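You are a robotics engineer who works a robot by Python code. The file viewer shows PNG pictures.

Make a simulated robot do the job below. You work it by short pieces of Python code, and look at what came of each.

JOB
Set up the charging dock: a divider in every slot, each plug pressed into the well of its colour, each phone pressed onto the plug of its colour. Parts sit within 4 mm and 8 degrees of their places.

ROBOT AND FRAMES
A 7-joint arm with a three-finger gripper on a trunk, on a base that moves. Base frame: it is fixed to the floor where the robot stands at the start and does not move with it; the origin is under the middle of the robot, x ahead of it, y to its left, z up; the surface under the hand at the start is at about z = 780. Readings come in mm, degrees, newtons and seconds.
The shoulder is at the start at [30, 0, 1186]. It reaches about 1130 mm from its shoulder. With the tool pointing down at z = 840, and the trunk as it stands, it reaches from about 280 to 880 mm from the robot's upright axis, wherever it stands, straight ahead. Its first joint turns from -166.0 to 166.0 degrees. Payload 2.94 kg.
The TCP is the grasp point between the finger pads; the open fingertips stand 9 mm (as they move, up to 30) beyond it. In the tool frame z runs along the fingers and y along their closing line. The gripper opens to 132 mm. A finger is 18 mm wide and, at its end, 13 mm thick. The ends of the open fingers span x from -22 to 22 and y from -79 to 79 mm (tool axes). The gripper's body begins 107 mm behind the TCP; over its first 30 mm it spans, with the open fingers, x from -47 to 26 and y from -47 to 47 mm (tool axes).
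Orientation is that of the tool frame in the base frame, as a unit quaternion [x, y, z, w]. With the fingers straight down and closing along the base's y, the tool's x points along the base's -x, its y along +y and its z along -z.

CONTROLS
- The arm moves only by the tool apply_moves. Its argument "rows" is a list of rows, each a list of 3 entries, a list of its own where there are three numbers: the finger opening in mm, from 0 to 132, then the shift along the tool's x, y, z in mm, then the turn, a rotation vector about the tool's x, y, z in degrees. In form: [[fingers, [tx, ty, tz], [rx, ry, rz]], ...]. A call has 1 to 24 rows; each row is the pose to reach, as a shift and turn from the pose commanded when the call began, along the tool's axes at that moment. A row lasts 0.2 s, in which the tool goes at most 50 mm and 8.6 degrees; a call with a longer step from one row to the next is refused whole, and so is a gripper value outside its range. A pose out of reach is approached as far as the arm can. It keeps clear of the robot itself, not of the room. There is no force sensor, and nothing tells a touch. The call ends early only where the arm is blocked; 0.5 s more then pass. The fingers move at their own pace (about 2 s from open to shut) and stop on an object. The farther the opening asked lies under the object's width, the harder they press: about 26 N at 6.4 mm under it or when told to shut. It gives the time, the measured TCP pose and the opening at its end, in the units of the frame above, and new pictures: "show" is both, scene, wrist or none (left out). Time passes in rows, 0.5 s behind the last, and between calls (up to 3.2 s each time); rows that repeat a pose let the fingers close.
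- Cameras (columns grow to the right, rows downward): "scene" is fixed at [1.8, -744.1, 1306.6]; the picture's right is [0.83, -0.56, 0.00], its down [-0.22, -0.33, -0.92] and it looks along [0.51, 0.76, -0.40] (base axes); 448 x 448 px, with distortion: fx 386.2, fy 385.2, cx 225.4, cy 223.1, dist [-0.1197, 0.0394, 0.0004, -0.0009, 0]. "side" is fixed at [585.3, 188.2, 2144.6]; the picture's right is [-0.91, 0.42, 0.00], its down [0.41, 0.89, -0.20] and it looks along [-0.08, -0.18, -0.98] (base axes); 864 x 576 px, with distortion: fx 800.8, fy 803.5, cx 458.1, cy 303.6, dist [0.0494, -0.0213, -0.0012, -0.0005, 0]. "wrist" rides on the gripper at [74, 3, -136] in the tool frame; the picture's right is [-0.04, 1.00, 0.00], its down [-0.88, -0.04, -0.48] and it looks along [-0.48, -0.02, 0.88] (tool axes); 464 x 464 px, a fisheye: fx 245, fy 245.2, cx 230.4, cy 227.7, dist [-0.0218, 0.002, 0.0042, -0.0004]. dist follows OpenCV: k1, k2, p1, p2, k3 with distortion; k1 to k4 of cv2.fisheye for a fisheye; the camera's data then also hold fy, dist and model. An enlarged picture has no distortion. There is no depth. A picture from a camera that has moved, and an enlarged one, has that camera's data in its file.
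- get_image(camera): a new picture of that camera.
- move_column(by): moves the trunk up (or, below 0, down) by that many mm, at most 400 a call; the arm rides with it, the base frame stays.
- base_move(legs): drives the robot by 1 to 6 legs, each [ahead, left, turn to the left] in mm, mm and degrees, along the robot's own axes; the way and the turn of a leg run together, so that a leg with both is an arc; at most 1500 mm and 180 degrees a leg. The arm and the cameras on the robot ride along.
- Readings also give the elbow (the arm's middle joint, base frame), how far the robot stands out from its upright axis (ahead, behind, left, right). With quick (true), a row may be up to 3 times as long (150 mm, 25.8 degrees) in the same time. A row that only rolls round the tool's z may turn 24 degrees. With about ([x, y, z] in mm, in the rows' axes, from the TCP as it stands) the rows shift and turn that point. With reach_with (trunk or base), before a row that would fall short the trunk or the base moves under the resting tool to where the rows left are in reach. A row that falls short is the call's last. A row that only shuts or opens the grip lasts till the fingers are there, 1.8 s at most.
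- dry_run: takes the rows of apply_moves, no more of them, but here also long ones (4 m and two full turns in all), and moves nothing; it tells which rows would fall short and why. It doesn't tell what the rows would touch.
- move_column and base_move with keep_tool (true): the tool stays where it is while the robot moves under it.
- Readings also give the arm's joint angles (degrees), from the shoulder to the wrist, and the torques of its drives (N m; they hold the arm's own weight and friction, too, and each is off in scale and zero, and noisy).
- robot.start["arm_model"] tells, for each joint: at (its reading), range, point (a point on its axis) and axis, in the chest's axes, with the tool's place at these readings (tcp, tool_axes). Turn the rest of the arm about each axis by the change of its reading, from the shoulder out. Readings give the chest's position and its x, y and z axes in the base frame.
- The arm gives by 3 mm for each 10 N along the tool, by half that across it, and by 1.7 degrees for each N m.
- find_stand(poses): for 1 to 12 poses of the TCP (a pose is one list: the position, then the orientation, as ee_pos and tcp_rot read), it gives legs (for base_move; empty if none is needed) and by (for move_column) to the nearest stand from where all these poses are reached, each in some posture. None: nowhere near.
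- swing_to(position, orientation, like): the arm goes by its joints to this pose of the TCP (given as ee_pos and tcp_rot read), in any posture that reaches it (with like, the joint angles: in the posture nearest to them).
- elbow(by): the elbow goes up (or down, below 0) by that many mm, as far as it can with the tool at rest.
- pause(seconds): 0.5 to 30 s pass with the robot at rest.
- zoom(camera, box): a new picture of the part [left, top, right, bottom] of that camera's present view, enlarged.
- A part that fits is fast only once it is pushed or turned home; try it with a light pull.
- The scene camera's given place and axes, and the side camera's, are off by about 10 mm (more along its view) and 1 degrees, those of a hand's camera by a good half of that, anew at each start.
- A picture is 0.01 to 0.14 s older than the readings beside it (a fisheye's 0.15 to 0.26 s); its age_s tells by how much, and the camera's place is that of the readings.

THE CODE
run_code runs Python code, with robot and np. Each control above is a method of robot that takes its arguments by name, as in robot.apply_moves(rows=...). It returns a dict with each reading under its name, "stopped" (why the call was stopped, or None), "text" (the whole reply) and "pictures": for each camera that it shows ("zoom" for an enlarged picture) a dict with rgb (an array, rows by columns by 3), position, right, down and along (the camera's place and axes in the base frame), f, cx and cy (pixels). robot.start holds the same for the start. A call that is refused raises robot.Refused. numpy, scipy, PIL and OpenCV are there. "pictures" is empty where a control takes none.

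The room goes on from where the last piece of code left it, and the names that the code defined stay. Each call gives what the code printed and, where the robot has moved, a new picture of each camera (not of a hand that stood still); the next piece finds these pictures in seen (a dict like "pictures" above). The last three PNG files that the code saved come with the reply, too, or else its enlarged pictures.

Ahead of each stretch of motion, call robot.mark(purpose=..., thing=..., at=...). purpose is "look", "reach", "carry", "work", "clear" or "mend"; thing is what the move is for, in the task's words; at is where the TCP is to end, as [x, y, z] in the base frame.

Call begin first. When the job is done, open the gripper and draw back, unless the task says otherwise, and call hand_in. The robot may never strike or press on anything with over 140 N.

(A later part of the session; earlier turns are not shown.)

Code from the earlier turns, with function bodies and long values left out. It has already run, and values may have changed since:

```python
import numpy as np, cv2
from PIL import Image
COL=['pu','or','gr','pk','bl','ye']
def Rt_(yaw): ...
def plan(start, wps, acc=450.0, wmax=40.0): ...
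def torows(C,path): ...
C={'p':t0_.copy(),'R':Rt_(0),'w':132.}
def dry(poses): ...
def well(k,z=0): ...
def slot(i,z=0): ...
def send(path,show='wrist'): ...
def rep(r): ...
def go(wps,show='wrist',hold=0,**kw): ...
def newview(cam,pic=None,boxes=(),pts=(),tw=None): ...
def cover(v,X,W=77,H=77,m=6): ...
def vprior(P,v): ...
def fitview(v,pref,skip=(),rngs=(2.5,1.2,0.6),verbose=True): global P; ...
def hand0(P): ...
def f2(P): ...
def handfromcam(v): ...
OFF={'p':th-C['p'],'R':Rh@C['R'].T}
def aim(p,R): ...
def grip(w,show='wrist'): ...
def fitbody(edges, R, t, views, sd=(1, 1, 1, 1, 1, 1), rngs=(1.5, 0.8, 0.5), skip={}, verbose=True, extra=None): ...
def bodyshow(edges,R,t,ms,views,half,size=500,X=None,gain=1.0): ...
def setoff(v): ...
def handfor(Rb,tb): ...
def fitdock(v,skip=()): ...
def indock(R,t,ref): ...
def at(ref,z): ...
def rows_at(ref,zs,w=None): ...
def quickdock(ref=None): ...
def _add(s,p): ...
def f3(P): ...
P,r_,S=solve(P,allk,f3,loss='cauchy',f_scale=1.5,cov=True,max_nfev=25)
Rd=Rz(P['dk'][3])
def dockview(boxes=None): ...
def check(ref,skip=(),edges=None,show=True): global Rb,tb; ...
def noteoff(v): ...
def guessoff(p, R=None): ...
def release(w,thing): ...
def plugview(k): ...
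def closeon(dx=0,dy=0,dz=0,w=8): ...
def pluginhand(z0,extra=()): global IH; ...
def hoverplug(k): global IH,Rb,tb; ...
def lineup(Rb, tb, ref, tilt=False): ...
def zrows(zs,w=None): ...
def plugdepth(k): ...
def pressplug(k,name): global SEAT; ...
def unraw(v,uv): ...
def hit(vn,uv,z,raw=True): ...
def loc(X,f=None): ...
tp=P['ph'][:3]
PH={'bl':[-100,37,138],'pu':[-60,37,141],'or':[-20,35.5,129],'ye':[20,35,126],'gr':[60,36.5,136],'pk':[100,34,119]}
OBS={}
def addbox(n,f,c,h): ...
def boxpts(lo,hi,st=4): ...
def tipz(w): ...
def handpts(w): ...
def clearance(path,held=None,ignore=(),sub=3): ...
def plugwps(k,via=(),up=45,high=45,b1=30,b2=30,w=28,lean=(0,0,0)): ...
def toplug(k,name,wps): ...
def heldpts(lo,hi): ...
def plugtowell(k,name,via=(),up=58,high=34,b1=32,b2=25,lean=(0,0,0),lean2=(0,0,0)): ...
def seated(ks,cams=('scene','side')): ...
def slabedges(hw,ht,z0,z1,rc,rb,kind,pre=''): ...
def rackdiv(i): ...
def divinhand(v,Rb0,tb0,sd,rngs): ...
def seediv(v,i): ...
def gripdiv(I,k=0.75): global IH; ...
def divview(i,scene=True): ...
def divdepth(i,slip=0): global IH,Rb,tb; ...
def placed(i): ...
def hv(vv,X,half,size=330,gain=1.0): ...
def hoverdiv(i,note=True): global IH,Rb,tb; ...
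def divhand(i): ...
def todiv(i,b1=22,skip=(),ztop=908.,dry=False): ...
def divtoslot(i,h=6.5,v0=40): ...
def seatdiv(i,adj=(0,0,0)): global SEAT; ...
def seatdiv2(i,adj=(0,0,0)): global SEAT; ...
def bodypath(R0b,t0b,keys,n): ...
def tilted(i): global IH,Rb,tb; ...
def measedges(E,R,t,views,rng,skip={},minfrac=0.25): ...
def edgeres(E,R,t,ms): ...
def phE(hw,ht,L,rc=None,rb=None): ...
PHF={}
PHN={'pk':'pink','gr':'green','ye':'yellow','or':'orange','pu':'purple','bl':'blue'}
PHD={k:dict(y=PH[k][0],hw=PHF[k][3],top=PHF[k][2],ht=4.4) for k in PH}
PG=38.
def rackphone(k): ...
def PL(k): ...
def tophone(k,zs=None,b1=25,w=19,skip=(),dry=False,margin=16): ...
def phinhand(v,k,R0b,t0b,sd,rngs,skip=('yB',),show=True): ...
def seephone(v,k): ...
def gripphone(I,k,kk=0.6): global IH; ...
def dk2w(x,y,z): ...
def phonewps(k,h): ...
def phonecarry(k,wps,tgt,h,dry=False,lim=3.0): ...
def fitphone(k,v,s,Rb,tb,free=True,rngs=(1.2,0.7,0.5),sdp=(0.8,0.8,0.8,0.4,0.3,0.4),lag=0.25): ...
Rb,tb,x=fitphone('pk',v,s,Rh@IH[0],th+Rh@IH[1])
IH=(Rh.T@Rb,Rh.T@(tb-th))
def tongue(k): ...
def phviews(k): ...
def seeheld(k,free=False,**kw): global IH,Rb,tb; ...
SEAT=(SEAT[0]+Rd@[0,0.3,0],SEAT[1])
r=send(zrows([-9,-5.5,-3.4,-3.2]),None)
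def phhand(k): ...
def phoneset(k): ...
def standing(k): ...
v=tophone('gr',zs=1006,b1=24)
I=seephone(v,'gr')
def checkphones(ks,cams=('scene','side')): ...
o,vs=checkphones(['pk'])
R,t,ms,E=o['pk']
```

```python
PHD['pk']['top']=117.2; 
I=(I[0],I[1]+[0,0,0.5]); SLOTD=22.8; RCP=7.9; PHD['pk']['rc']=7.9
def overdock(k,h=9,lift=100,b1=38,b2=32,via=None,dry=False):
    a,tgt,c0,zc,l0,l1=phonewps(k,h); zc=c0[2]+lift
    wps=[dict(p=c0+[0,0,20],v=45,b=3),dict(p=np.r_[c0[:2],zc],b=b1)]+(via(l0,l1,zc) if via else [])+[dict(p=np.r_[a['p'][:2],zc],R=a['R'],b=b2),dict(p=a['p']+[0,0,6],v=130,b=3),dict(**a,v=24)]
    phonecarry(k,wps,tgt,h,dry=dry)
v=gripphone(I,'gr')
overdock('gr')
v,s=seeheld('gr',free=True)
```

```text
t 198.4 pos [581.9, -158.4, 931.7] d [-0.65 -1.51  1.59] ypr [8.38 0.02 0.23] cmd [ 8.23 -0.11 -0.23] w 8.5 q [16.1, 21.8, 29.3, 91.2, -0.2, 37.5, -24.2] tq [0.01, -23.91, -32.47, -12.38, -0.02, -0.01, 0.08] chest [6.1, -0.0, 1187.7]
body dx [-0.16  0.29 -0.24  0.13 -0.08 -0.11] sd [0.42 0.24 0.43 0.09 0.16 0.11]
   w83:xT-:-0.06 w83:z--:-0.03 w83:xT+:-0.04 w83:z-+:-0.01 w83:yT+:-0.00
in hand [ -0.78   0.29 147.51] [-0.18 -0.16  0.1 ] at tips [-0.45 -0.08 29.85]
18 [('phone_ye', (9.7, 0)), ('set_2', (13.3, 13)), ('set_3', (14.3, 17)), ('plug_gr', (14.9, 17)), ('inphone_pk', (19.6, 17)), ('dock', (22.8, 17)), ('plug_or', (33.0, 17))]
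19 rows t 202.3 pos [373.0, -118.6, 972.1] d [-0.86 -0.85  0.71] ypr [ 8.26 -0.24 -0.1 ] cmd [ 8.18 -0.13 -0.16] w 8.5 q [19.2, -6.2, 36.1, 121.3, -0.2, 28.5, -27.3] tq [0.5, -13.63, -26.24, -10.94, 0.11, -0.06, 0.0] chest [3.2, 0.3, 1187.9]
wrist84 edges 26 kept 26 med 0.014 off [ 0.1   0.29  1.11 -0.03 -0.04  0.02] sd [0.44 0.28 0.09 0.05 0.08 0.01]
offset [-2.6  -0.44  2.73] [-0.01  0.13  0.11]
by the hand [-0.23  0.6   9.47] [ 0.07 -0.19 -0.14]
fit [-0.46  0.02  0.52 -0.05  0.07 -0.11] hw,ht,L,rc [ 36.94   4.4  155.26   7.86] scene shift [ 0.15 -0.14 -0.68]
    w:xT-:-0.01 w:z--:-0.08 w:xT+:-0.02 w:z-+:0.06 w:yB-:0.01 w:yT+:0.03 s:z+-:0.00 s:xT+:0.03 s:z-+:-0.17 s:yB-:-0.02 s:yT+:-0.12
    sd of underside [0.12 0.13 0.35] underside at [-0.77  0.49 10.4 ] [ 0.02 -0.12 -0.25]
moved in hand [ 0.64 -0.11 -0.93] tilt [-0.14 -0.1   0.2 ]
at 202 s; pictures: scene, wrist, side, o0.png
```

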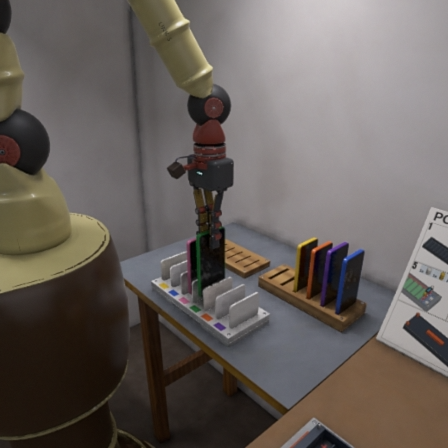

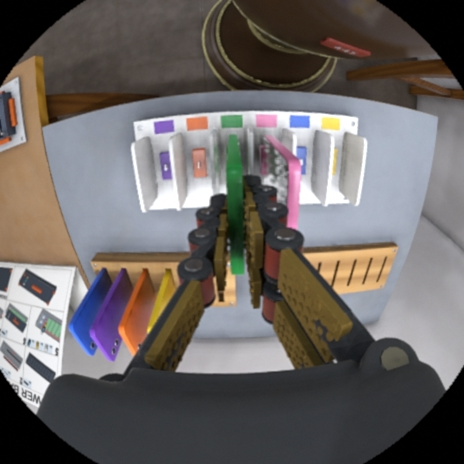

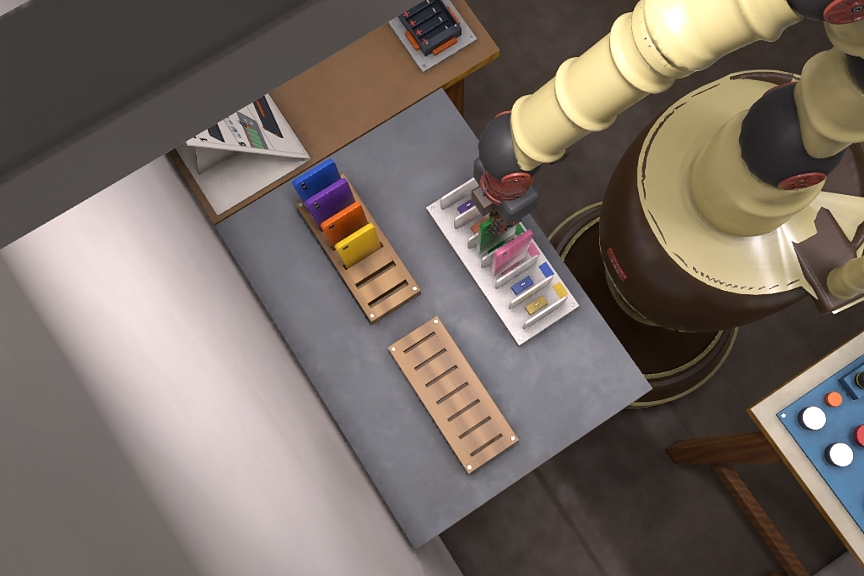

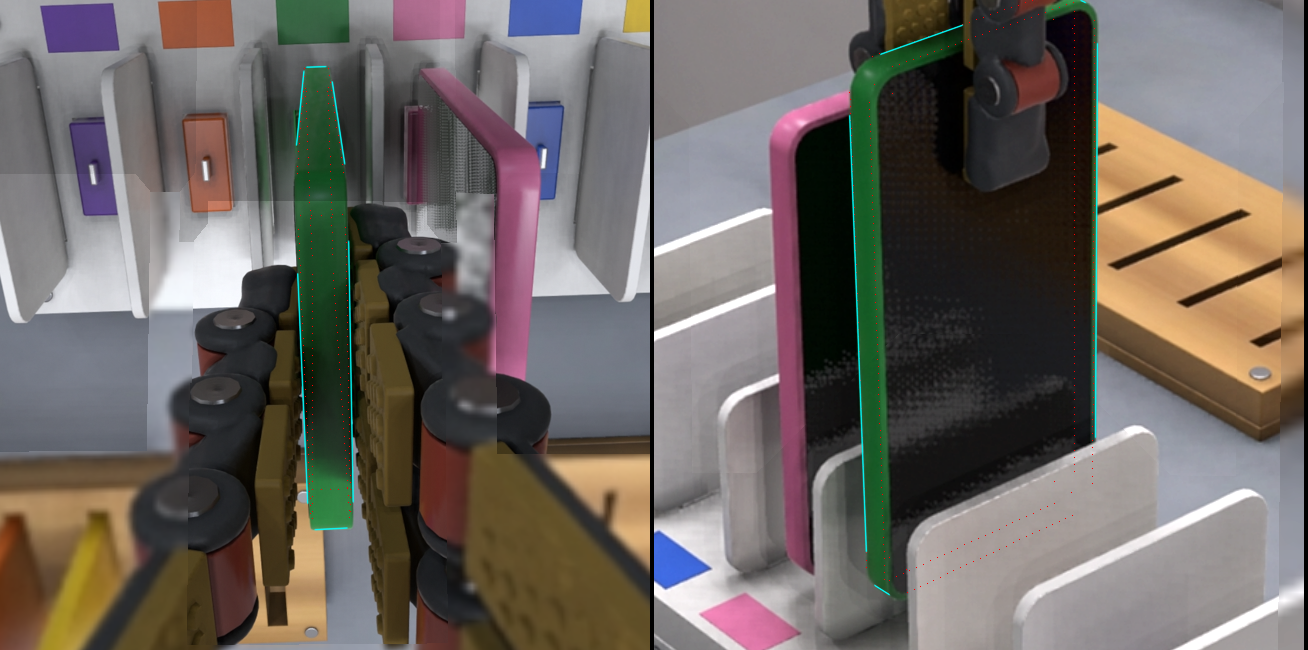

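```python
def pressphone(k,adj=(0,0,0)):
    global SEAT
    SEAT=lineup(Rb,tb,tongue(k)+Rd@np.array(adj,float)); z0=indock(Rb,tb,tongue(k))[0][2]
    robot.mark(purpose='work',thing=PHN[k]+' phone',at=[float(q) for q in SEAT[0]+OFF['p']-[0,0,6]])
    r=send(zrows([z0-1.2,z0*0.62,z0*0.33,1.5,0.2,-1.5,-3.4,-4.6]),None); d=phhand(k)
    if d[2]>-1.8: print('NOT ON'); return False
    r=send(zrows([-7.5,-10.5,-12.5,-12.8,-9.5,-5.8,-4.0,-3.8]),None); rep(r); d=phhand(k)
    return d[2]<-5.0
ok=pressphone('gr',(0,0,0)); print(ok)
```

```text
wrist85 edges 26 kept 26 med 0.019 off [ 0.44 -1.44  0.08 -0.04  0.12 -0.06] sd [0.58 0.29 0.09 0.05 0.11 0.01]
by the hand [ 0.32 -0.47 -4.5 ] [ 0.06 -0.06 -0.25] cmd z -4.600000000000023
body dx [-0.03 -0.01  0.04  0.01  0.    0.14] sd [0.07 0.38 0.2  0.14 0.05 0.17]
   w85:xT-:-0.05 w85:xT+:-0.09 w85:yB-:0.03 w85:yT+:0.01
in hand [ -0.11   0.18 146.54] [-0.15 -0.09  0.07] at tips [ 0.08 -0.12 29.28]
seen [ 0.29 -0.48 -4.46] [ 0.07 -0.05 -0.11]
t 205.9 pos [373.6, -120.1, 957.5] d [-1.19 -1.99  0.31] ypr [ 8.26 -0.23  0.02] cmd [ 8.43 -0.13 -0.16] w 8.5 q [19.3, -4.8, 37.3, 120.7, -0.2, 26.5, -27.3] tq [0.92, -14.77, -27.28, -10.87, 0.16, 0.0, 0.01] chest [3.5, 0.2, 1187.8]
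wrist86 edges 26 kept 26 med 0.013 off [ 0.27 -1.1   0.6  -0.02  0.16 -0.02] sd [0.6  0.29 0.09 0.06 0.12 0.01]
by the hand [ 0.09 -0.84 -5.81] [ 0.06 -0.04 -0.27] cmd z -3.7999999999999545
body dx [-0.25 -0.02  0.35  0.05  0.    0.49] sd [0.11 0.38 0.23 0.14 0.05 0.16]
   w86:xT-:0.01 w86:xT+:0.01 w86:yB-:0.06 w86:yT+:0.01
in hand [  0.11   0.16 146.23] [-0.19 -0.09 -0.29] at tips [ 0.3  -0.23 28.97]
seen [-0.16 -0.86 -5.46] [ 0.11 -0.03  0.22]
True
at 206 s; pictures: scene, wrist, side, 919_zoom.png, 920_zoom.png, 921_zoom.png
```

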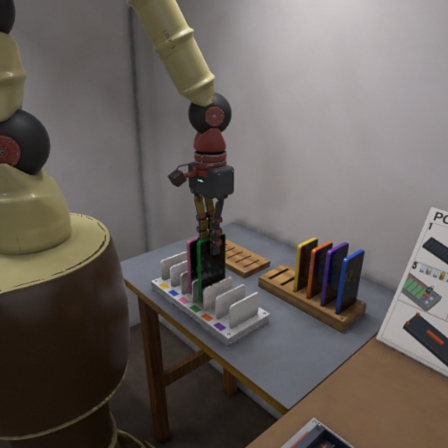

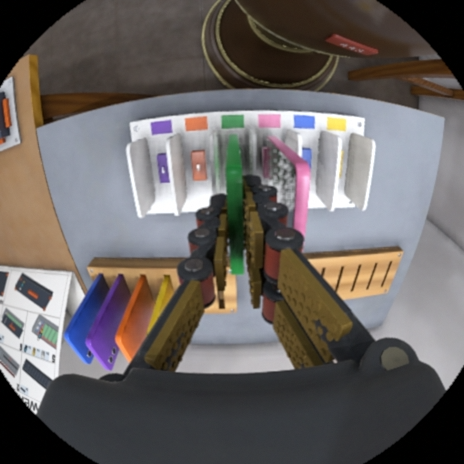

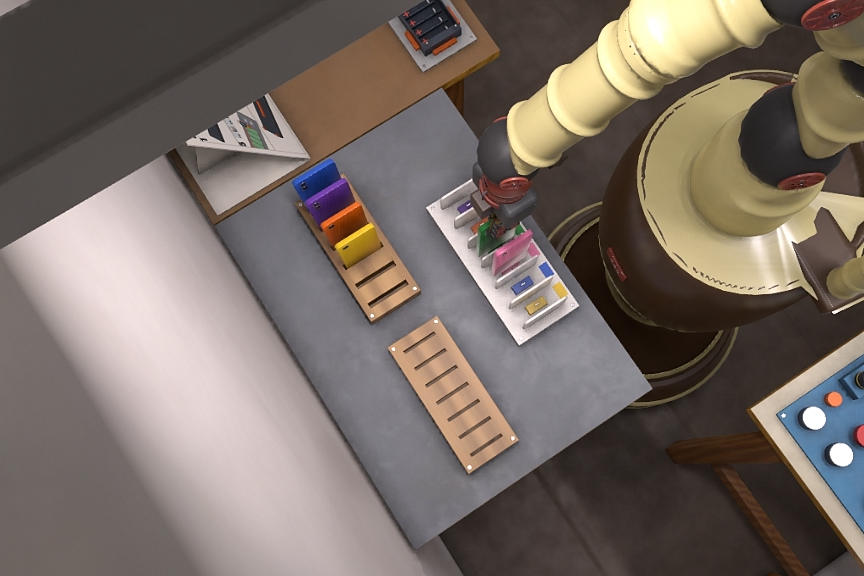

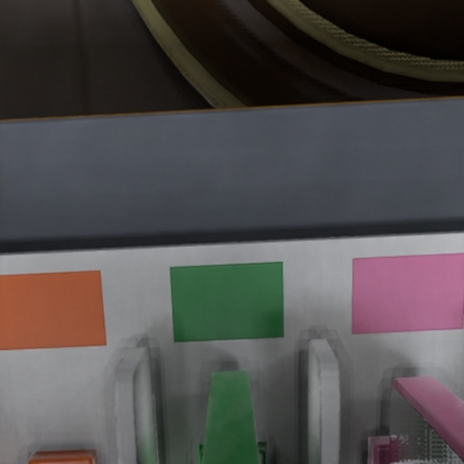

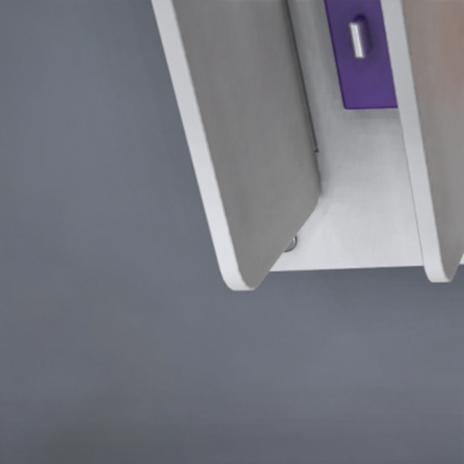

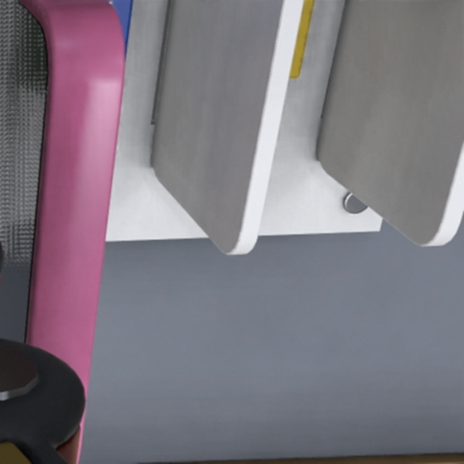

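```python
r=send(zrows([-2.6,-2.3,-2.3]),None); rep(r); d=phhand('gr')
```

```text
t 206.8 pos [374.0, -118.9, 960.2] d [-0.79 -0.79  1.51] ypr [ 8.26 -0.24 -0.1 ] cmd [ 8.43 -0.13 -0.16] w 8.5 q [19.2, -5.0, 37.0, 120.8, -0.2, 26.8, -27.2] tq [-0.01, -13.02, -25.77, -10.75, 0.1, 0.09, 0.11] chest [3.0, 0.3, 1188.0]
wrist87 edges 26 kept 26 med 0.016 off [-0.44 -0.   -0.86 -0.09  0.03  0.04] sd [0.57 0.29 0.09 0.05 0.11 0.01]
by the hand [ 0.35 -0.28 -1.98] [-0.   -0.11 -0.24] cmd z -2.2999999999999545
body dx [-0.24 -0.03  0.34  0.05  0.    0.46] sd [0.11 0.38 0.23 0.14 0.05 0.17]
   w87:xT-:0.00 w87:xT+:0.00 w87:yB-:0.06 w87:yT+:0.01
in hand [  0.1    0.16 146.24] [-0.19 -0.09 -0.26] at tips [ 0.29 -0.23 28.98]
seen [ 0.11 -0.31 -1.63] [ 0.05 -0.11  0.23]
at 207 s; pictures: scene, wrist, side, 931_zoom.png, 932_zoom.png, 933_zoom.png
```

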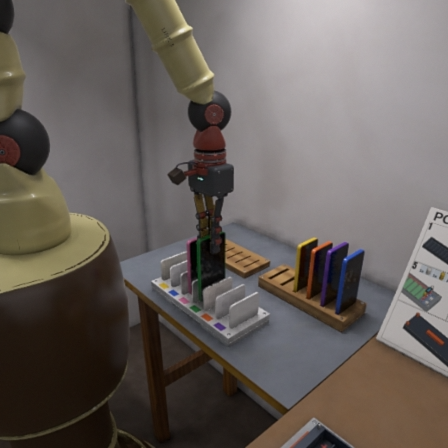

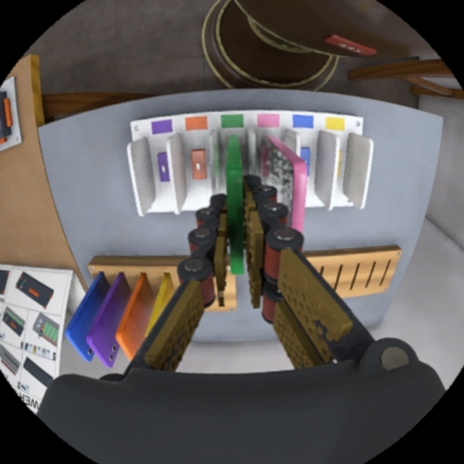

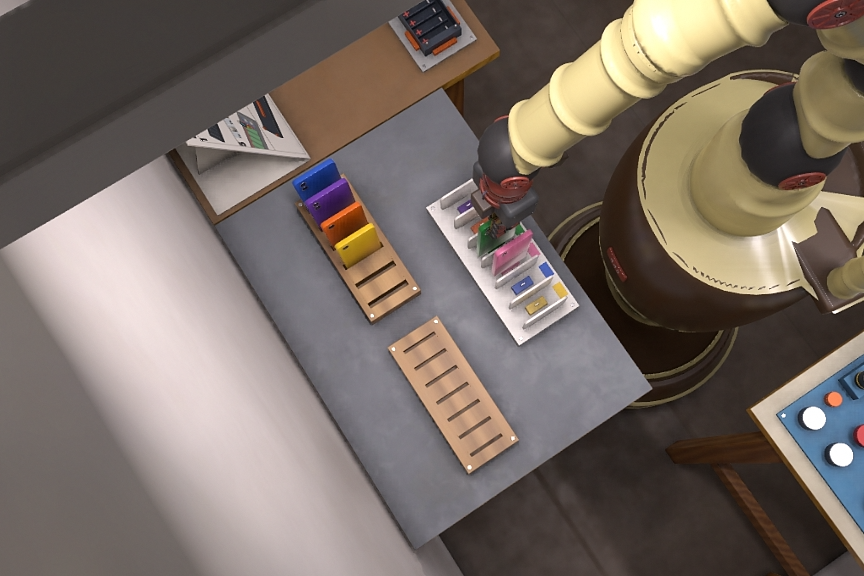

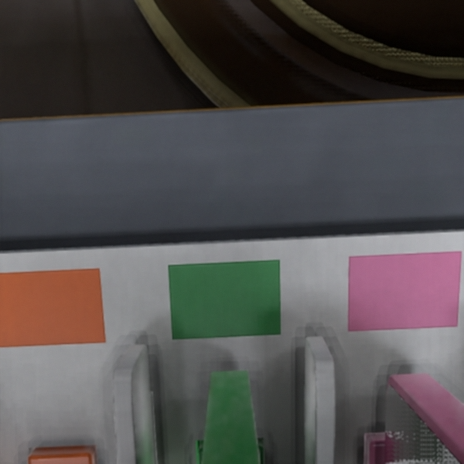

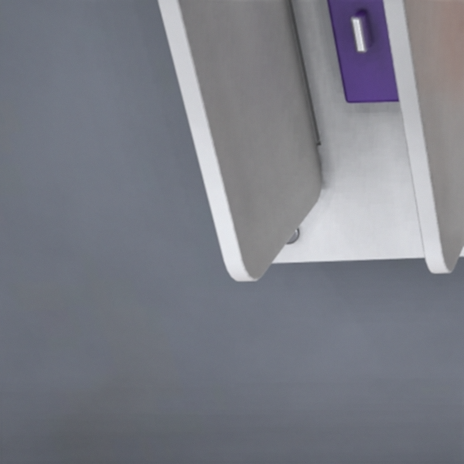

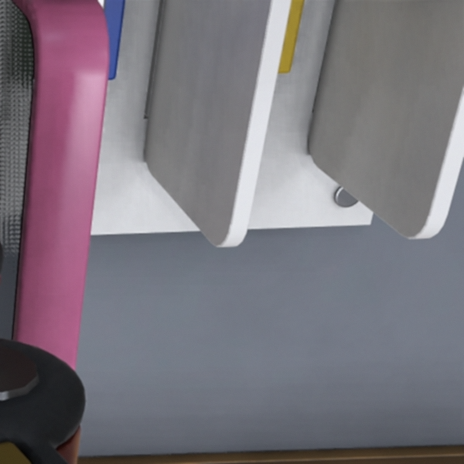

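```python
import inspect
SEAT=(SEAT[0]+Rd@np.array([-0.1,0.3,0]),SEAT[1])
robot.mark(purpose='work',thing='green phone',at=[float(q) for q in SEAT[0]+OFF['p']-[0,0,6]])
r=send(zrows([-4.6,-7.5,-10.5,-12.5,-12.8,-9.5,-5.8,-4.0,-3.8]),None); rep(r); d=phhand('gr'); print(d)
```

```text
t 208.6 pos [374.1, -118.8, 957.7] d [-0.55 -0.97  0.51] ypr [ 8.26 -0.23  0.02] cmd [ 8.43 -0.13 -0.16] w 8.5 q [19.3, -4.8, 37.3, 120.7, -0.2, 26.5, -27.3] tq [0.71, -14.87, -27.21, -11.05, 0.08, -0.04, 0.05] chest [3.4, 0.2, 1187.8]
wrist88 edges 26 kept 26 med 0.015 off [ 1.05 -0.82  0.84 -0.04  0.1   0.03] sd [0.59 0.29 0.09 0.05 0.12 0.01]
by the hand [ 0.2  -0.71 -5.85] [ 0.03 -0.06 -0.27] cmd z -3.7999999999999545
body dx [-0.37 -0.02  0.51  0.06  0.    0.31] sd [0.1  0.38 0.23 0.15 0.05 0.18]
   w88:xT-:-0.05 w88:xT+:-0.01 w88:yB-:0.04 w88:yT+:0.01
in hand [  0.23   0.16 146.07] [-0.2  -0.09 -0.1 ] at tips [ 0.42 -0.25 28.82]
seen [-0.18 -0.73 -5.34] [ 0.09 -0.05  0.04]
[-0.18 -0.73 -5.34]
at 209 s; pictures: scene, wrist, side, 943_zoom.png, 944_zoom.png, 945_zoom.png
```

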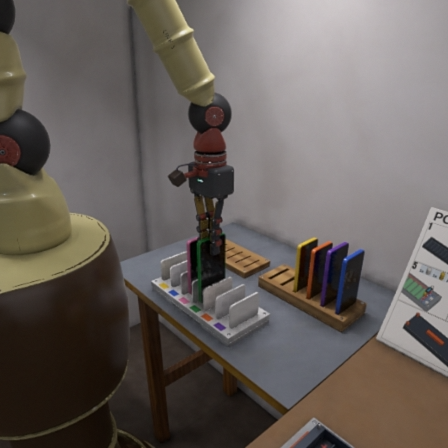

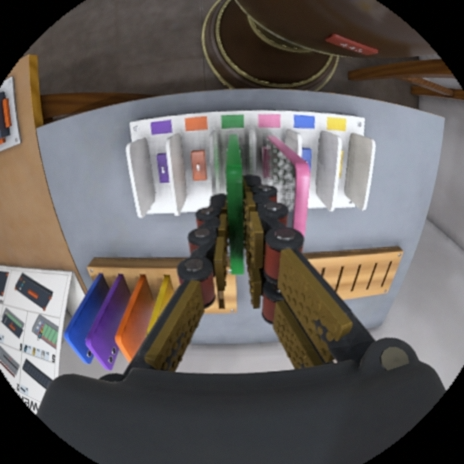

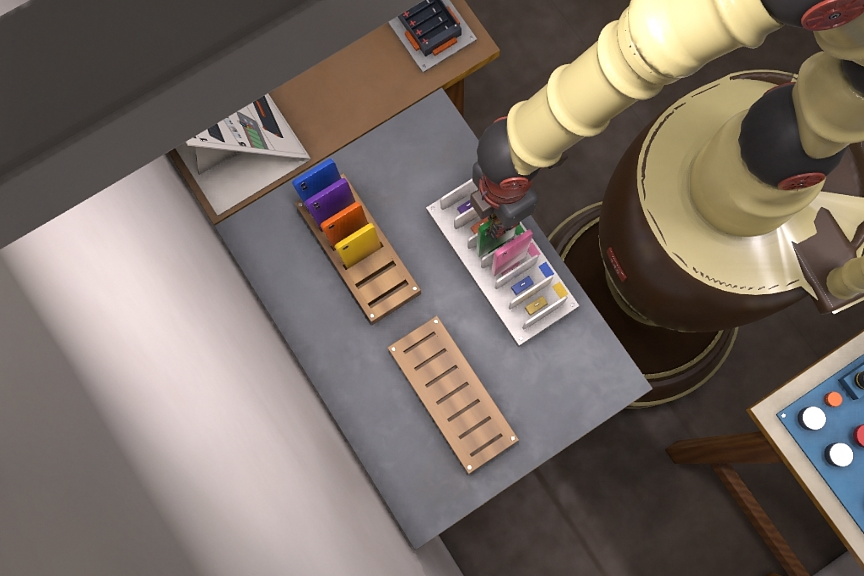

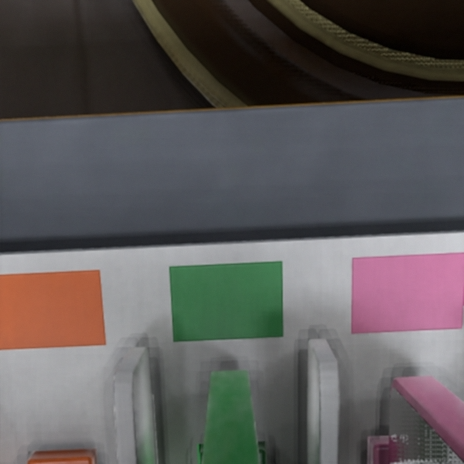

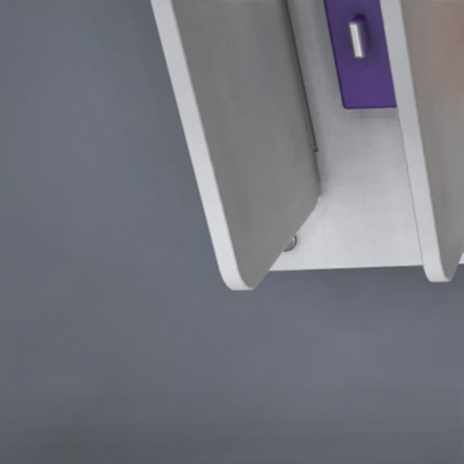

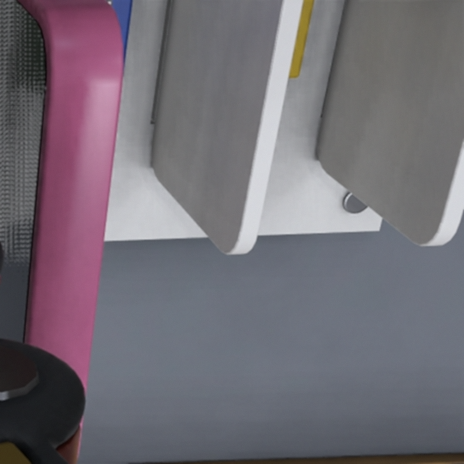

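```python
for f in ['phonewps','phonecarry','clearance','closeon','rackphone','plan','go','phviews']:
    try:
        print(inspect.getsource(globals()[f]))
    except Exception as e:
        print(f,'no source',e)
print(PHD, PG, list(OBS.keys()))
print(C['p']+OFF['p'], well('gr',8+PL('gr')))
```

```text
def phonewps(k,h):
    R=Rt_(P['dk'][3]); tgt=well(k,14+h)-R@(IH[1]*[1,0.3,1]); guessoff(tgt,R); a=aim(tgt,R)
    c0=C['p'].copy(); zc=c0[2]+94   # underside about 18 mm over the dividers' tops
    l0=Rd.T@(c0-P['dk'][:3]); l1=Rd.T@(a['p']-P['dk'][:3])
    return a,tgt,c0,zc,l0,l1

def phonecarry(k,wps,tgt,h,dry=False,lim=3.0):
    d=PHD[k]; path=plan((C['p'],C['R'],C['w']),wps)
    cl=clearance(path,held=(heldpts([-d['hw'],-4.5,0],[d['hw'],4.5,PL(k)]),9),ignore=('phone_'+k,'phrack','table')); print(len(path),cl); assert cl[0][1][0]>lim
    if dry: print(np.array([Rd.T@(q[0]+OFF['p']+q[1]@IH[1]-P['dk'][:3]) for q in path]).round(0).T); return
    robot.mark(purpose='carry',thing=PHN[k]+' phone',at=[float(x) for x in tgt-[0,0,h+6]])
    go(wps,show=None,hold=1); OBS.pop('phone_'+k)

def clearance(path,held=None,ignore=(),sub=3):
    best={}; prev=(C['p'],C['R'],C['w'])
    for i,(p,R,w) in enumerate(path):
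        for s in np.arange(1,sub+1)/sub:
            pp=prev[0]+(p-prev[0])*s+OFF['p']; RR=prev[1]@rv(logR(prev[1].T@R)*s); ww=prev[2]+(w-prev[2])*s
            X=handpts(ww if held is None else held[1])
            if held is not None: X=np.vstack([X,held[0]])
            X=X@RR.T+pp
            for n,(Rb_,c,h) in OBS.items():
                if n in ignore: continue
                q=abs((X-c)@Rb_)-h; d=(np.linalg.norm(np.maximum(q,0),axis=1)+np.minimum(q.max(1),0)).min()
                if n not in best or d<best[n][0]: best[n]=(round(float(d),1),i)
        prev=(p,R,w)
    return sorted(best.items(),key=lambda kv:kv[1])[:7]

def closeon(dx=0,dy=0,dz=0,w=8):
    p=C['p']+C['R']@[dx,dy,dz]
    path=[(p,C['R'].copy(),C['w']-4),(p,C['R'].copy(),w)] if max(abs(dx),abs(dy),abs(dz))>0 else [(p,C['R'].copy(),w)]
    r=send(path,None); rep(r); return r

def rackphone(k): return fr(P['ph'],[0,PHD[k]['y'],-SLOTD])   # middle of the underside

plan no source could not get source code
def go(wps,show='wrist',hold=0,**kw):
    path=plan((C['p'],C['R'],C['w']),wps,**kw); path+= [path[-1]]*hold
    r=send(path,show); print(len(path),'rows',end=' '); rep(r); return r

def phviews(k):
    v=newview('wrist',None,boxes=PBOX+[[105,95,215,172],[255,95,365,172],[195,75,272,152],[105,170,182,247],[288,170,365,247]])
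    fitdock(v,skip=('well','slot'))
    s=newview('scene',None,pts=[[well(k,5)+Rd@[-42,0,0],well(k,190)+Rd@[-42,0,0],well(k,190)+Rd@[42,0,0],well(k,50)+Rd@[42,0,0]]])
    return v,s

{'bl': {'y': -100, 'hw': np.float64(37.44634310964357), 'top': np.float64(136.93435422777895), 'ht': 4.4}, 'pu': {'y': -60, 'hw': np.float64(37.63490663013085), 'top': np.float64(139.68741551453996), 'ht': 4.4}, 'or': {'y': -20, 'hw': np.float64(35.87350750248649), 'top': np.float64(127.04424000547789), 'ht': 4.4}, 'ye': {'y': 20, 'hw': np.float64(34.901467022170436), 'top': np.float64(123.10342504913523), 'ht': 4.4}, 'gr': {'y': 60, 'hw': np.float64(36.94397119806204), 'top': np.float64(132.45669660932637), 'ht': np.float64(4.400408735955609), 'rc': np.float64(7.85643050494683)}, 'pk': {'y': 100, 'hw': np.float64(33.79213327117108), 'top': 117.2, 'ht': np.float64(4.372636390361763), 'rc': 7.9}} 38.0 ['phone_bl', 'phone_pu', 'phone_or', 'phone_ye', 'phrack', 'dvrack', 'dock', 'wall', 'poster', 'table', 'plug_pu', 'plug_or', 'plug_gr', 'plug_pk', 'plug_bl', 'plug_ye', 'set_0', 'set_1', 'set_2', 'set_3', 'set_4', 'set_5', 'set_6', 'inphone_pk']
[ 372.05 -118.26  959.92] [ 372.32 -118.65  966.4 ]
at 209 s; pictures: none, as the robot has not moved
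```

```python
release(19,'green phone'); phoneset('gr')
tophone('ye',zs=1018,b1=24,dry=True,skip=('inphone_gr',))
R=Rt_(P['ph'][3]); k='ye'; top=tp[2]+PHD[k]['top']; print(top, max(tp[2]+PHD[j]['top'] for j in PH if 'phone_'+j in OBS and PHD[j]['y']>=PHD[k]['y'])+29+16)
tophone('ye',zs=1018,b1=24,dry=True)
```

```text
16 [('phone_ye', (4.4, 12)), ('phone_or', (4.9, 15)), ('inphone_pk', (7.5, 0)), ('phone_pu', (44.9, 15)), ('set_3', (68.7, 0)), ('set_2', (68.8, 0)), ('set_1', (78.3, 0))]
931.5600938911862 976.5600938911862
16 [('inphone_gr', (3.7, 3)), ('phone_ye', (4.4, 12)), ('phone_or', (4.9, 15)), ('inphone_pk', (7.5, 0)), ('phone_pu', (44.9, 15)), ('set_3', (68.7, 0)), ('set_2', (68.8, 0))]
at 210 s; pictures: scene, wrist, side
```

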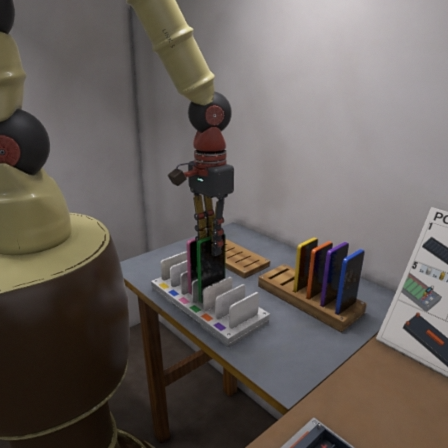

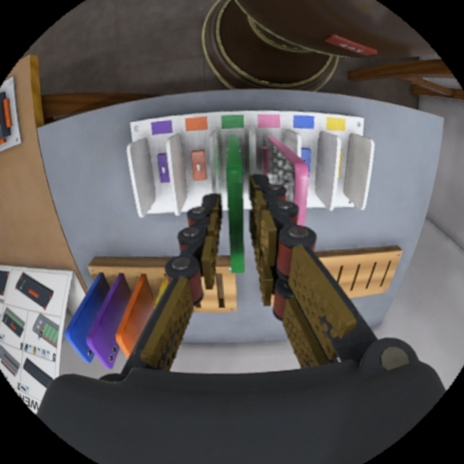

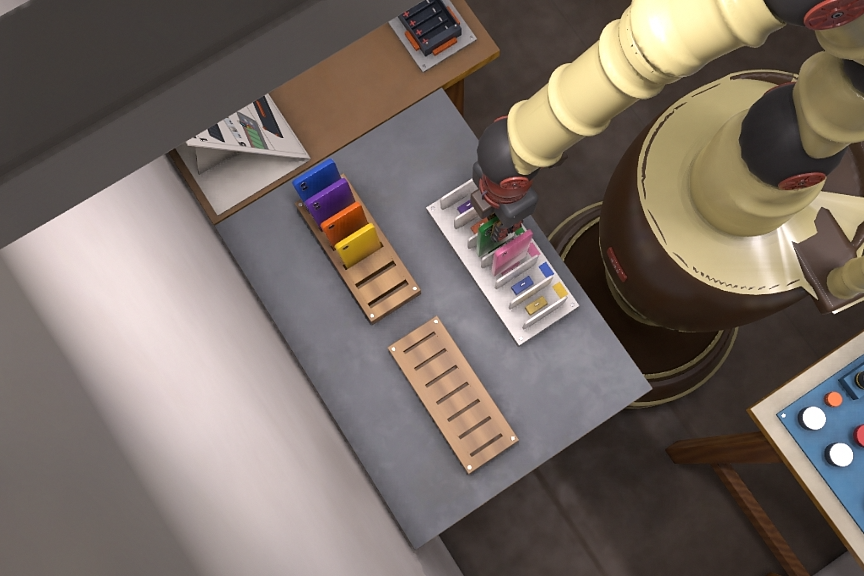

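```python
tophone('ye',zs=1024,b1=22,dry=True)
v=tophone('ye',zs=1024,b1=22); I=seephone(v,'ye')
out,vs=checkphones(['pk','gr']); print(8+PL('pk'),8+PL('gr'))
```

```text
16 [('phone_ye', (4.4, 12)), ('inphone_gr', (4.5, 2)), ('phone_or', (4.9, 15)), ('inphone_pk', (7.5, 0)), ('phone_pu', (44.9, 15)), ('set_3', (68.7, 0)), ('set_2', (68.9, 0))]
16 [('phone_ye', (4.4, 12)), ('inphone_gr', (4.5, 2)), ('phone_or', (4.9, 15)), ('inphone_pk', (7.5, 0)), ('phone_pu', (44.9, 15)), ('set_3', (68.7, 0)), ('set_2', (68.9, 0))]
16 rows t 213.2 pos [587.3, -197.9, 921.3] d [-1.2  -1.64  0.91] ypr [ 8.26 -0.11  0.01] cmd [ 8.2  -0.12 -0.25] w 18.9 q [19.6, 24.0, 29.9, 87.7, -0.1, 38.1, -27.7] tq [0.36, -24.49, -33.05, -12.18, 0.06, -0.02, 0.08] chest [5.2, -0.4, 1187.6]
body dx [ 0.2   0.44 -1.26  0.08 -0.12 -0.03] sd [0.76 0.52 0.61 0.21 0.28 0.12]
   w89:xT-:-0.02 w89:z--:-0.08 w89:xT+:-0.04 w89:z-+:-0.08 w89:yT+:-0.00
in hand [ -0.2    0.44 137.46] [-0.08 -0.12  0.03] at tips [ 0.03  0.28 29.56]
offset [-2.49 -1.43  2.73] [-0.02  0.37  0.2 ]
pk [ 0.02 -0.   -5.88] [0.21 0.09 0.18] top over dock 148.12158491519165 rack top 117.3 ['sc:xT+', 'sc:z-+', 'sc:yT+', 'si:xT-', 'si:z+-', 'si:z-+', 'si:yT-']
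gr [-0.15  0.04 -5.51] [ 0.04  0.04 -0.15] top over dock 163.74413721179383 rack top 132.9 ['sc:z+-', 'sc:xT+', 'sc:z-+', 'sc:yT+', 'si:xT-', 'si:z+-', 'si:z-+', 'si:yT-']
148.0 163.25669660932638
at 213 s; pictures: scene, wrist, side, o0.png
```

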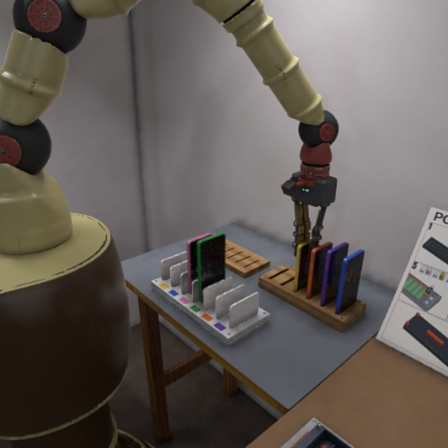

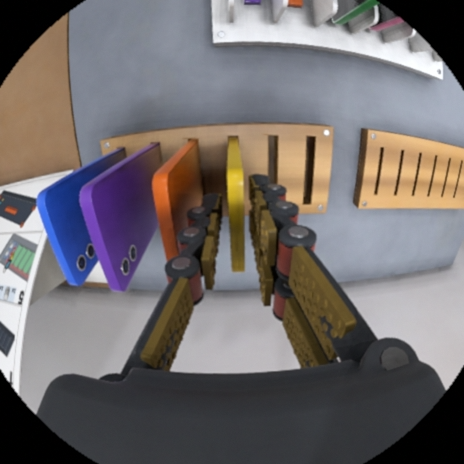

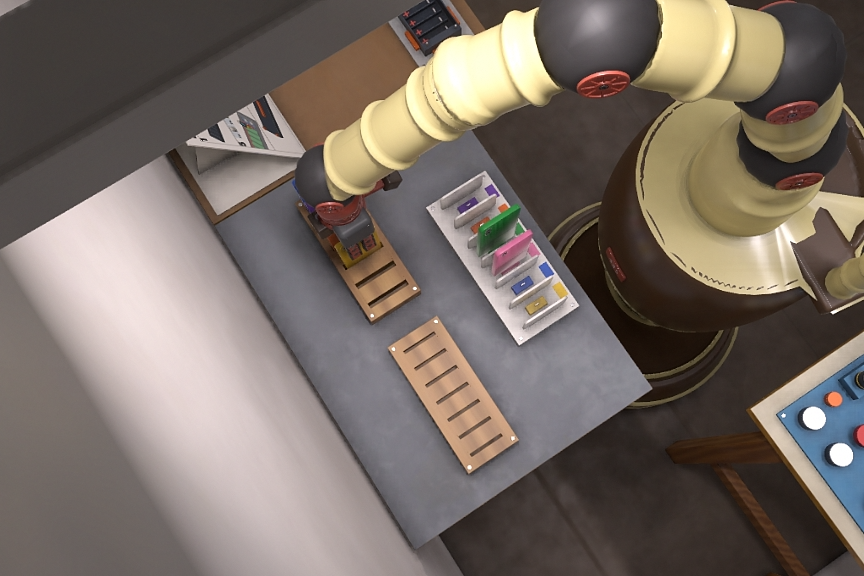

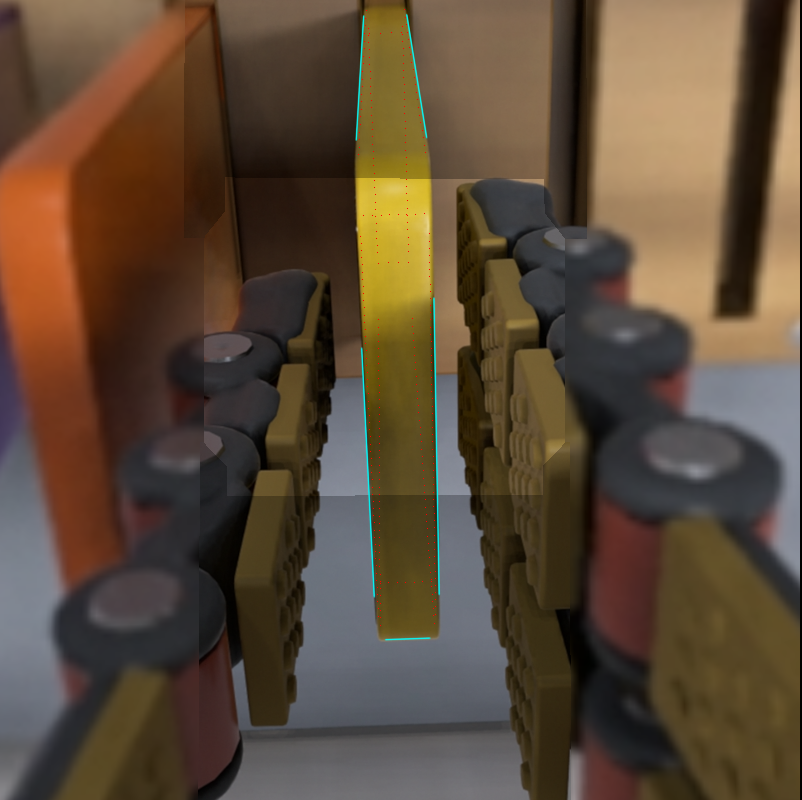

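```python
robot.mark(purpose='reach',thing='yellow phone',at=[float(x) for x in C['p']+OFF['p']])
v=gripphone(I,'ye')
via_ye=lambda l0,l1,zc:[dict(p=np.r_[dk2w(62,88,0)[:2]-OFF['p'][:2],zc],b=40)]
overdock('ye',h=9,lift=100,b1=38,b2=28,via=via_ye,dry=True)
```

```text
t 214.2 pos [587.8, -198.0, 921.5] d [-0.7  -1.74  1.11] ypr [ 8.26 -0.11  0.12] cmd [ 8.2  -0.12 -0.25] w 9.0 q [19.6, 24.8, 28.3, 88.7, -0.1, 37.9, -27.8] tq [0.18, -25.2, -32.59, -12.1, 0.08, -0.15, 0.05] chest [5.4, -0.4, 1187.6]
body dx [ 0.24  0.11  0.15  0.02 -0.01 -0.1 ] sd [0.41 0.24 0.43 0.1  0.14 0.12]
   w90:xT-:-0.03 w90:z--:-0.05 w90:xT+:-0.01 w90:z-+:-0.02 w90:yT+:0.01
in hand [ -0.44   0.11 137.31] [-0.11 -0.14  0.13] at tips [-0.18 -0.09 29.41]
20 [('phone_or', (10.2, 0)), ('set_5', (13.6, 15)), ('set_6', (14.1, 16)), ('plug_ye', (14.9, 19)), ('dock', (22.8, 19)), ('inphone_pk', (25.2, 11)), ('set_4', (25.9, 11))]
[[ 202.  202.  202.  202.  201.  199.  191.  176.  155.  130.  105.   79.   51.   24.    7.    1.    0.    0.    0.    0.]
 [-130. -130. -130. -130. -129. -126. -114.  -90.  -56.  -17.   22.   59.   86.   98.  103.  105.  105.  105.  105.  105.]
 [ -17.  -10.   -1.   12.   35.   61.   76.   81.   82.   82.   82.   82.   82.   80.   72.   54.   36.   28.   24.   23.]]
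at 214 s; pictures: scene, wrist, side, o0.png
```

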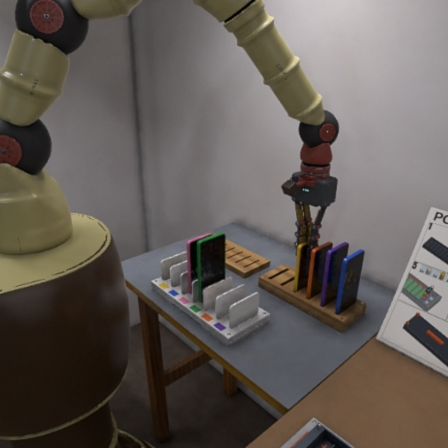

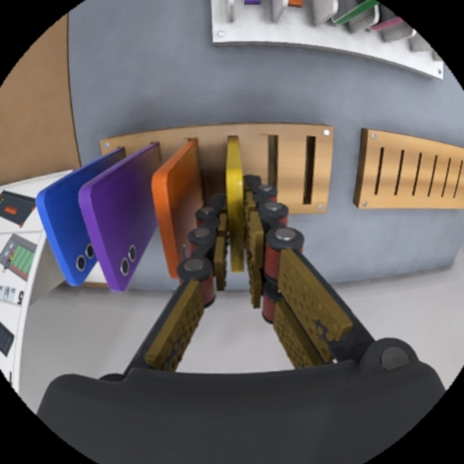

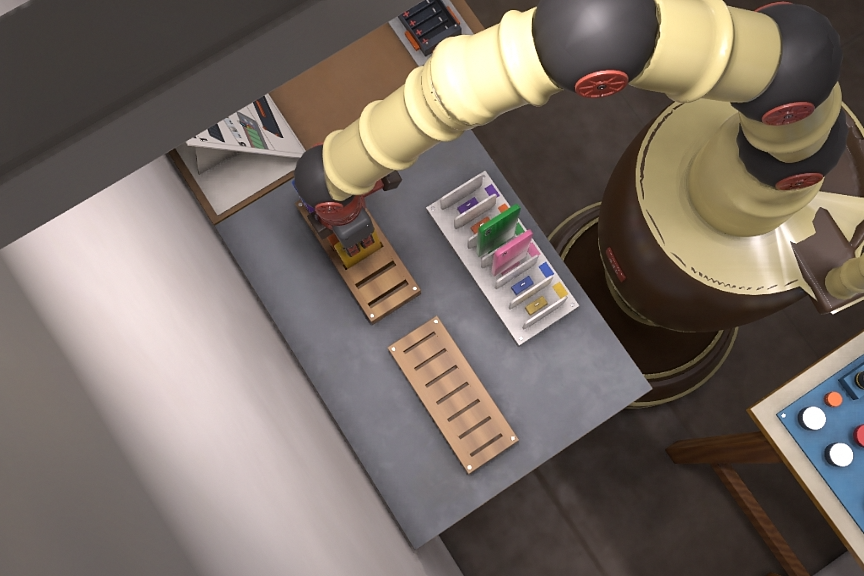

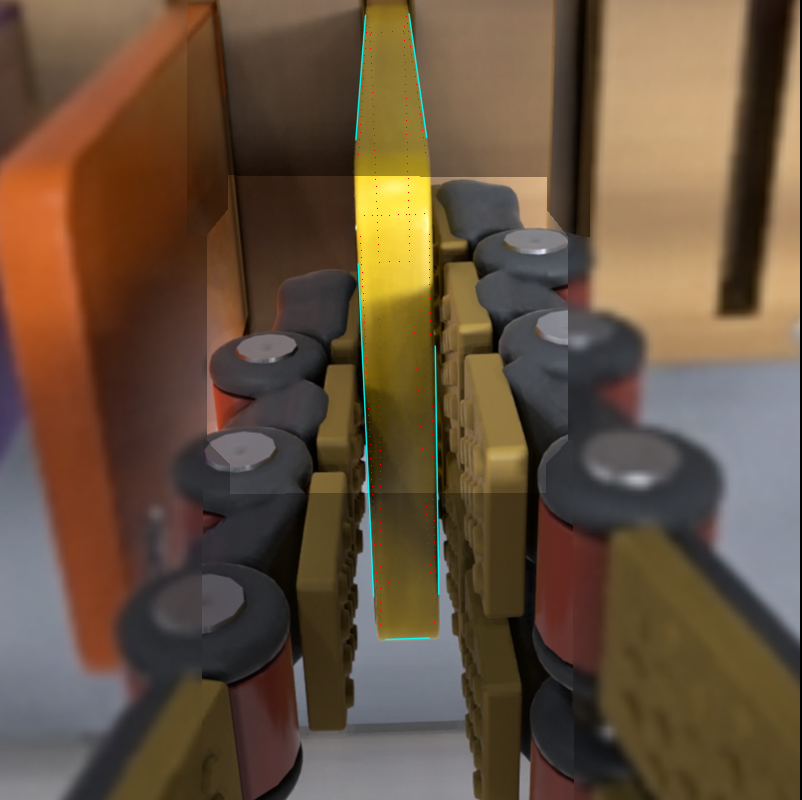

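```python
overdock('ye',h=9,lift=100,b1=38,b2=28,via=via_ye)
v,s=seeheld('ye',free=True)
```

```text
20 [('phone_or', (10.2, 0)), ('set_5', (13.6, 15)), ('set_6', (14.1, 16)), ('plug_ye', (14.9, 19)), ('dock', (22.8, 19)), ('inphone_pk', (25.2, 11)), ('set_4', (25.9, 11))]
21 rows t 219.3 pos [353.4, 5.6, 963.5] d [-2.23 -1.04  1.98] ypr [ 8.26 -0.22  0.13] cmd [ 8.29 -0.   -0.13] w 8.4 q [-0.9, -9.4, 37.3, 126.4, -0.3, 25.6, -7.1] tq [0.43, -11.5, -24.63, -9.43, 0.1, 0.14, -0.01] chest [2.9, 1.4, 1187.3]
wrist91 edges 23 kept 23 med 0.022 off [-0.29  0.1   0.02 -0.07 -0.04 -0.01] sd [1.14 0.43 0.22 0.08 0.23 0.02]
offset [-2.75 -0.73  1.5 ] [-0.17  0.17 -0.  ]
by the hand [-0.91 -0.03  8.57] [-0.04 -0.08 -0.18]
fit [ 0.1  -0.01  0.12 -0.02  0.23  0.  ] hw,ht,L,rc [ 34.84   4.39 144.16   7.35] scene shift [ 0.34 -0.11  0.01]
    w:xT-:-0.02 w:z--:-0.09 w:xT+:-0.01 w:z-+:0.05 w:yB-:0.01 w:yT+:0.00 s:z+-:-0.03 s:xT+:0.23 s:z-+:-0.06 s:yB-:-0.01 s:yT+:0.31
    sd of underside [0.13 0.13 0.35] underside at [-1.34 -0.23 10.43] [-0.06  0.15 -0.18]
moved in hand [ 0.48 -0.05 -1.86] tilt [-0.09  0.09  0.12]
at 219 s; pictures: scene, wrist, side, o0.png
```

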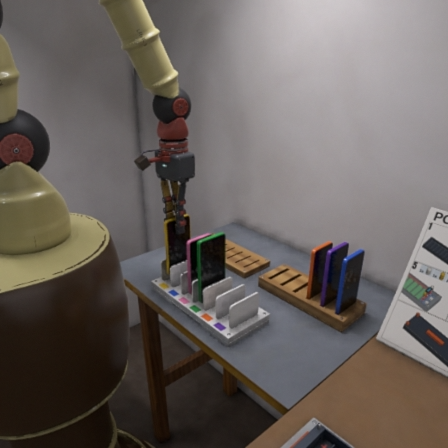

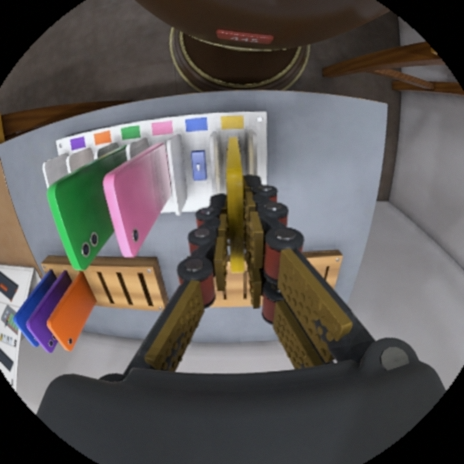

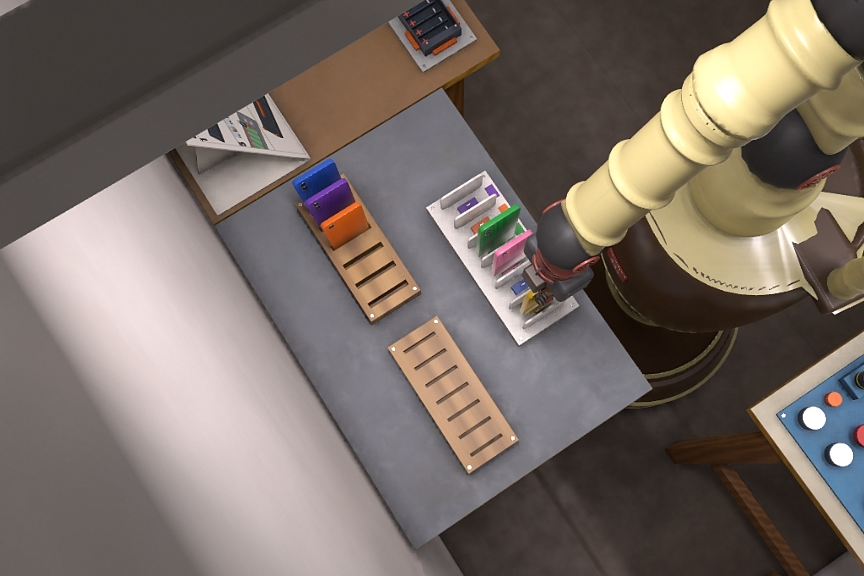

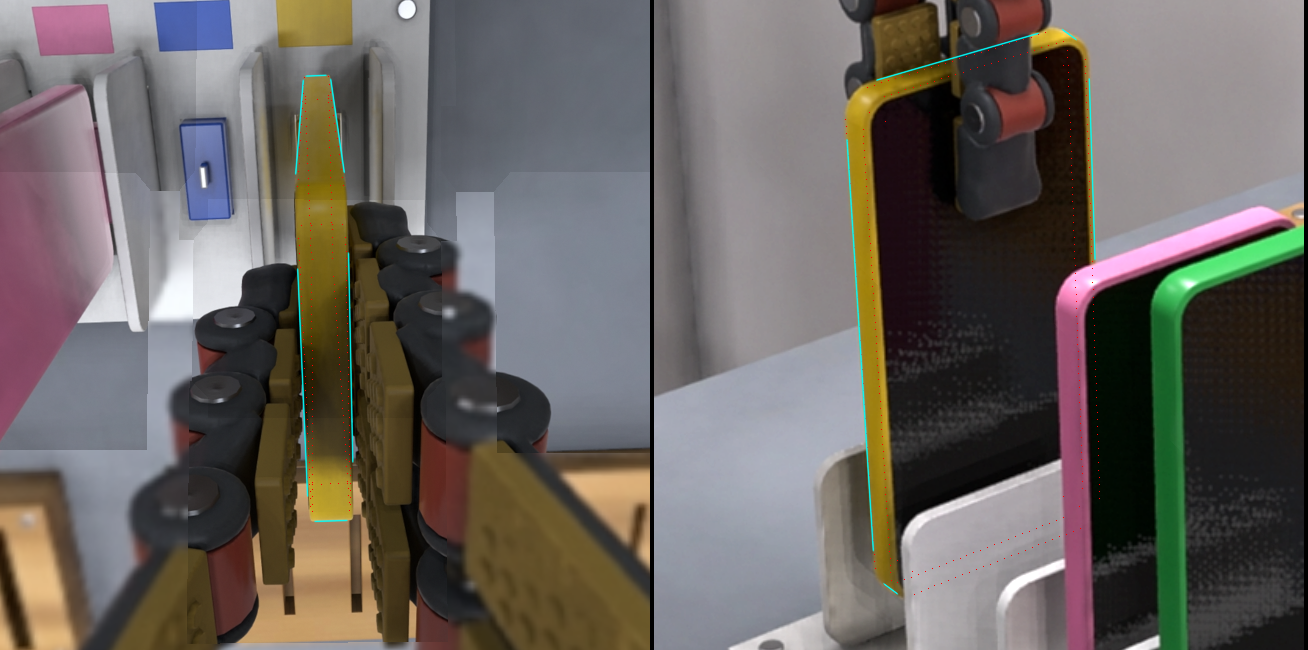

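```python
ok=pressphone('ye',(0,0.2,0)); print(ok)
```

```text
wrist92 edges 23 kept 23 med 0.021 off [ 0.25 -0.41  0.52 -0.11 -0.05  0.01] sd [1.07 0.39 0.2  0.08 0.22 0.02]
by the hand [ 0.12 -0.24 -2.78] [-0.08  0.31 -0.19] cmd z -4.600000000000023
body dx [-0.07 -0.    0.01  0.02  0.01  0.37] sd [0.09 0.38 0.21 0.15 0.05 0.18]
   w92:xT-:-0.07 w92:xT+:-0.05 w92:yB-:0.05 w92:yT+:0.02
in hand [  0.11   0.06 135.44] [-0.11  0.1  -0.24] at tips [-0.07 -0.15 29.28]
seen [ 0.05 -0.24 -2.77] [-0.05  0.31  0.17]
t 222.6 pos [356.0, 5.7, 946.6] d [-0.96 -1.42 -0.69] ypr [ 8.26 -0.44  0.26] cmd [ 8.47 -0.   -0.13] w 8.4 q [-1.1, -7.7, 38.8, 125.6, -0.8, 23.3, -6.3] tq [-0.82, -13.46, -25.92, -10.18, 0.12, -0.04, 0.13] chest [3.1, 1.3, 1187.2]
wrist93 edges 23 kept 23 med 0.019 off [-0.16 -1.14 -0.04  0.06  0.09 -0.13] sd [1.07 0.38 0.2  0.08 0.22 0.02]
by the hand [ 0.08 -0.61 -4.77] [-0.1   0.35 -0.2 ] cmd z -3.7999999999999545
body dx [-0.38 -0.01  0.44  0.05  0.01 -0.01] sd [0.11 0.38 0.23 0.16 0.05 0.21]
   w93:xT-:-0.07 w93:xT+:-0.07 w93:yB-:0.05 w93:yT+:0.01
in hand [  0.42   0.05 135.01] [-0.14  0.1   0.13] at tips [ 0.24 -0.22 28.85]
seen [-0.3  -0.62 -4.32] [-0.05  0.36 -0.21]
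False
at 223 s; pictures: scene, wrist, side, 1001_zoom.png, 1002_zoom.png, 1003_zoom.png
```

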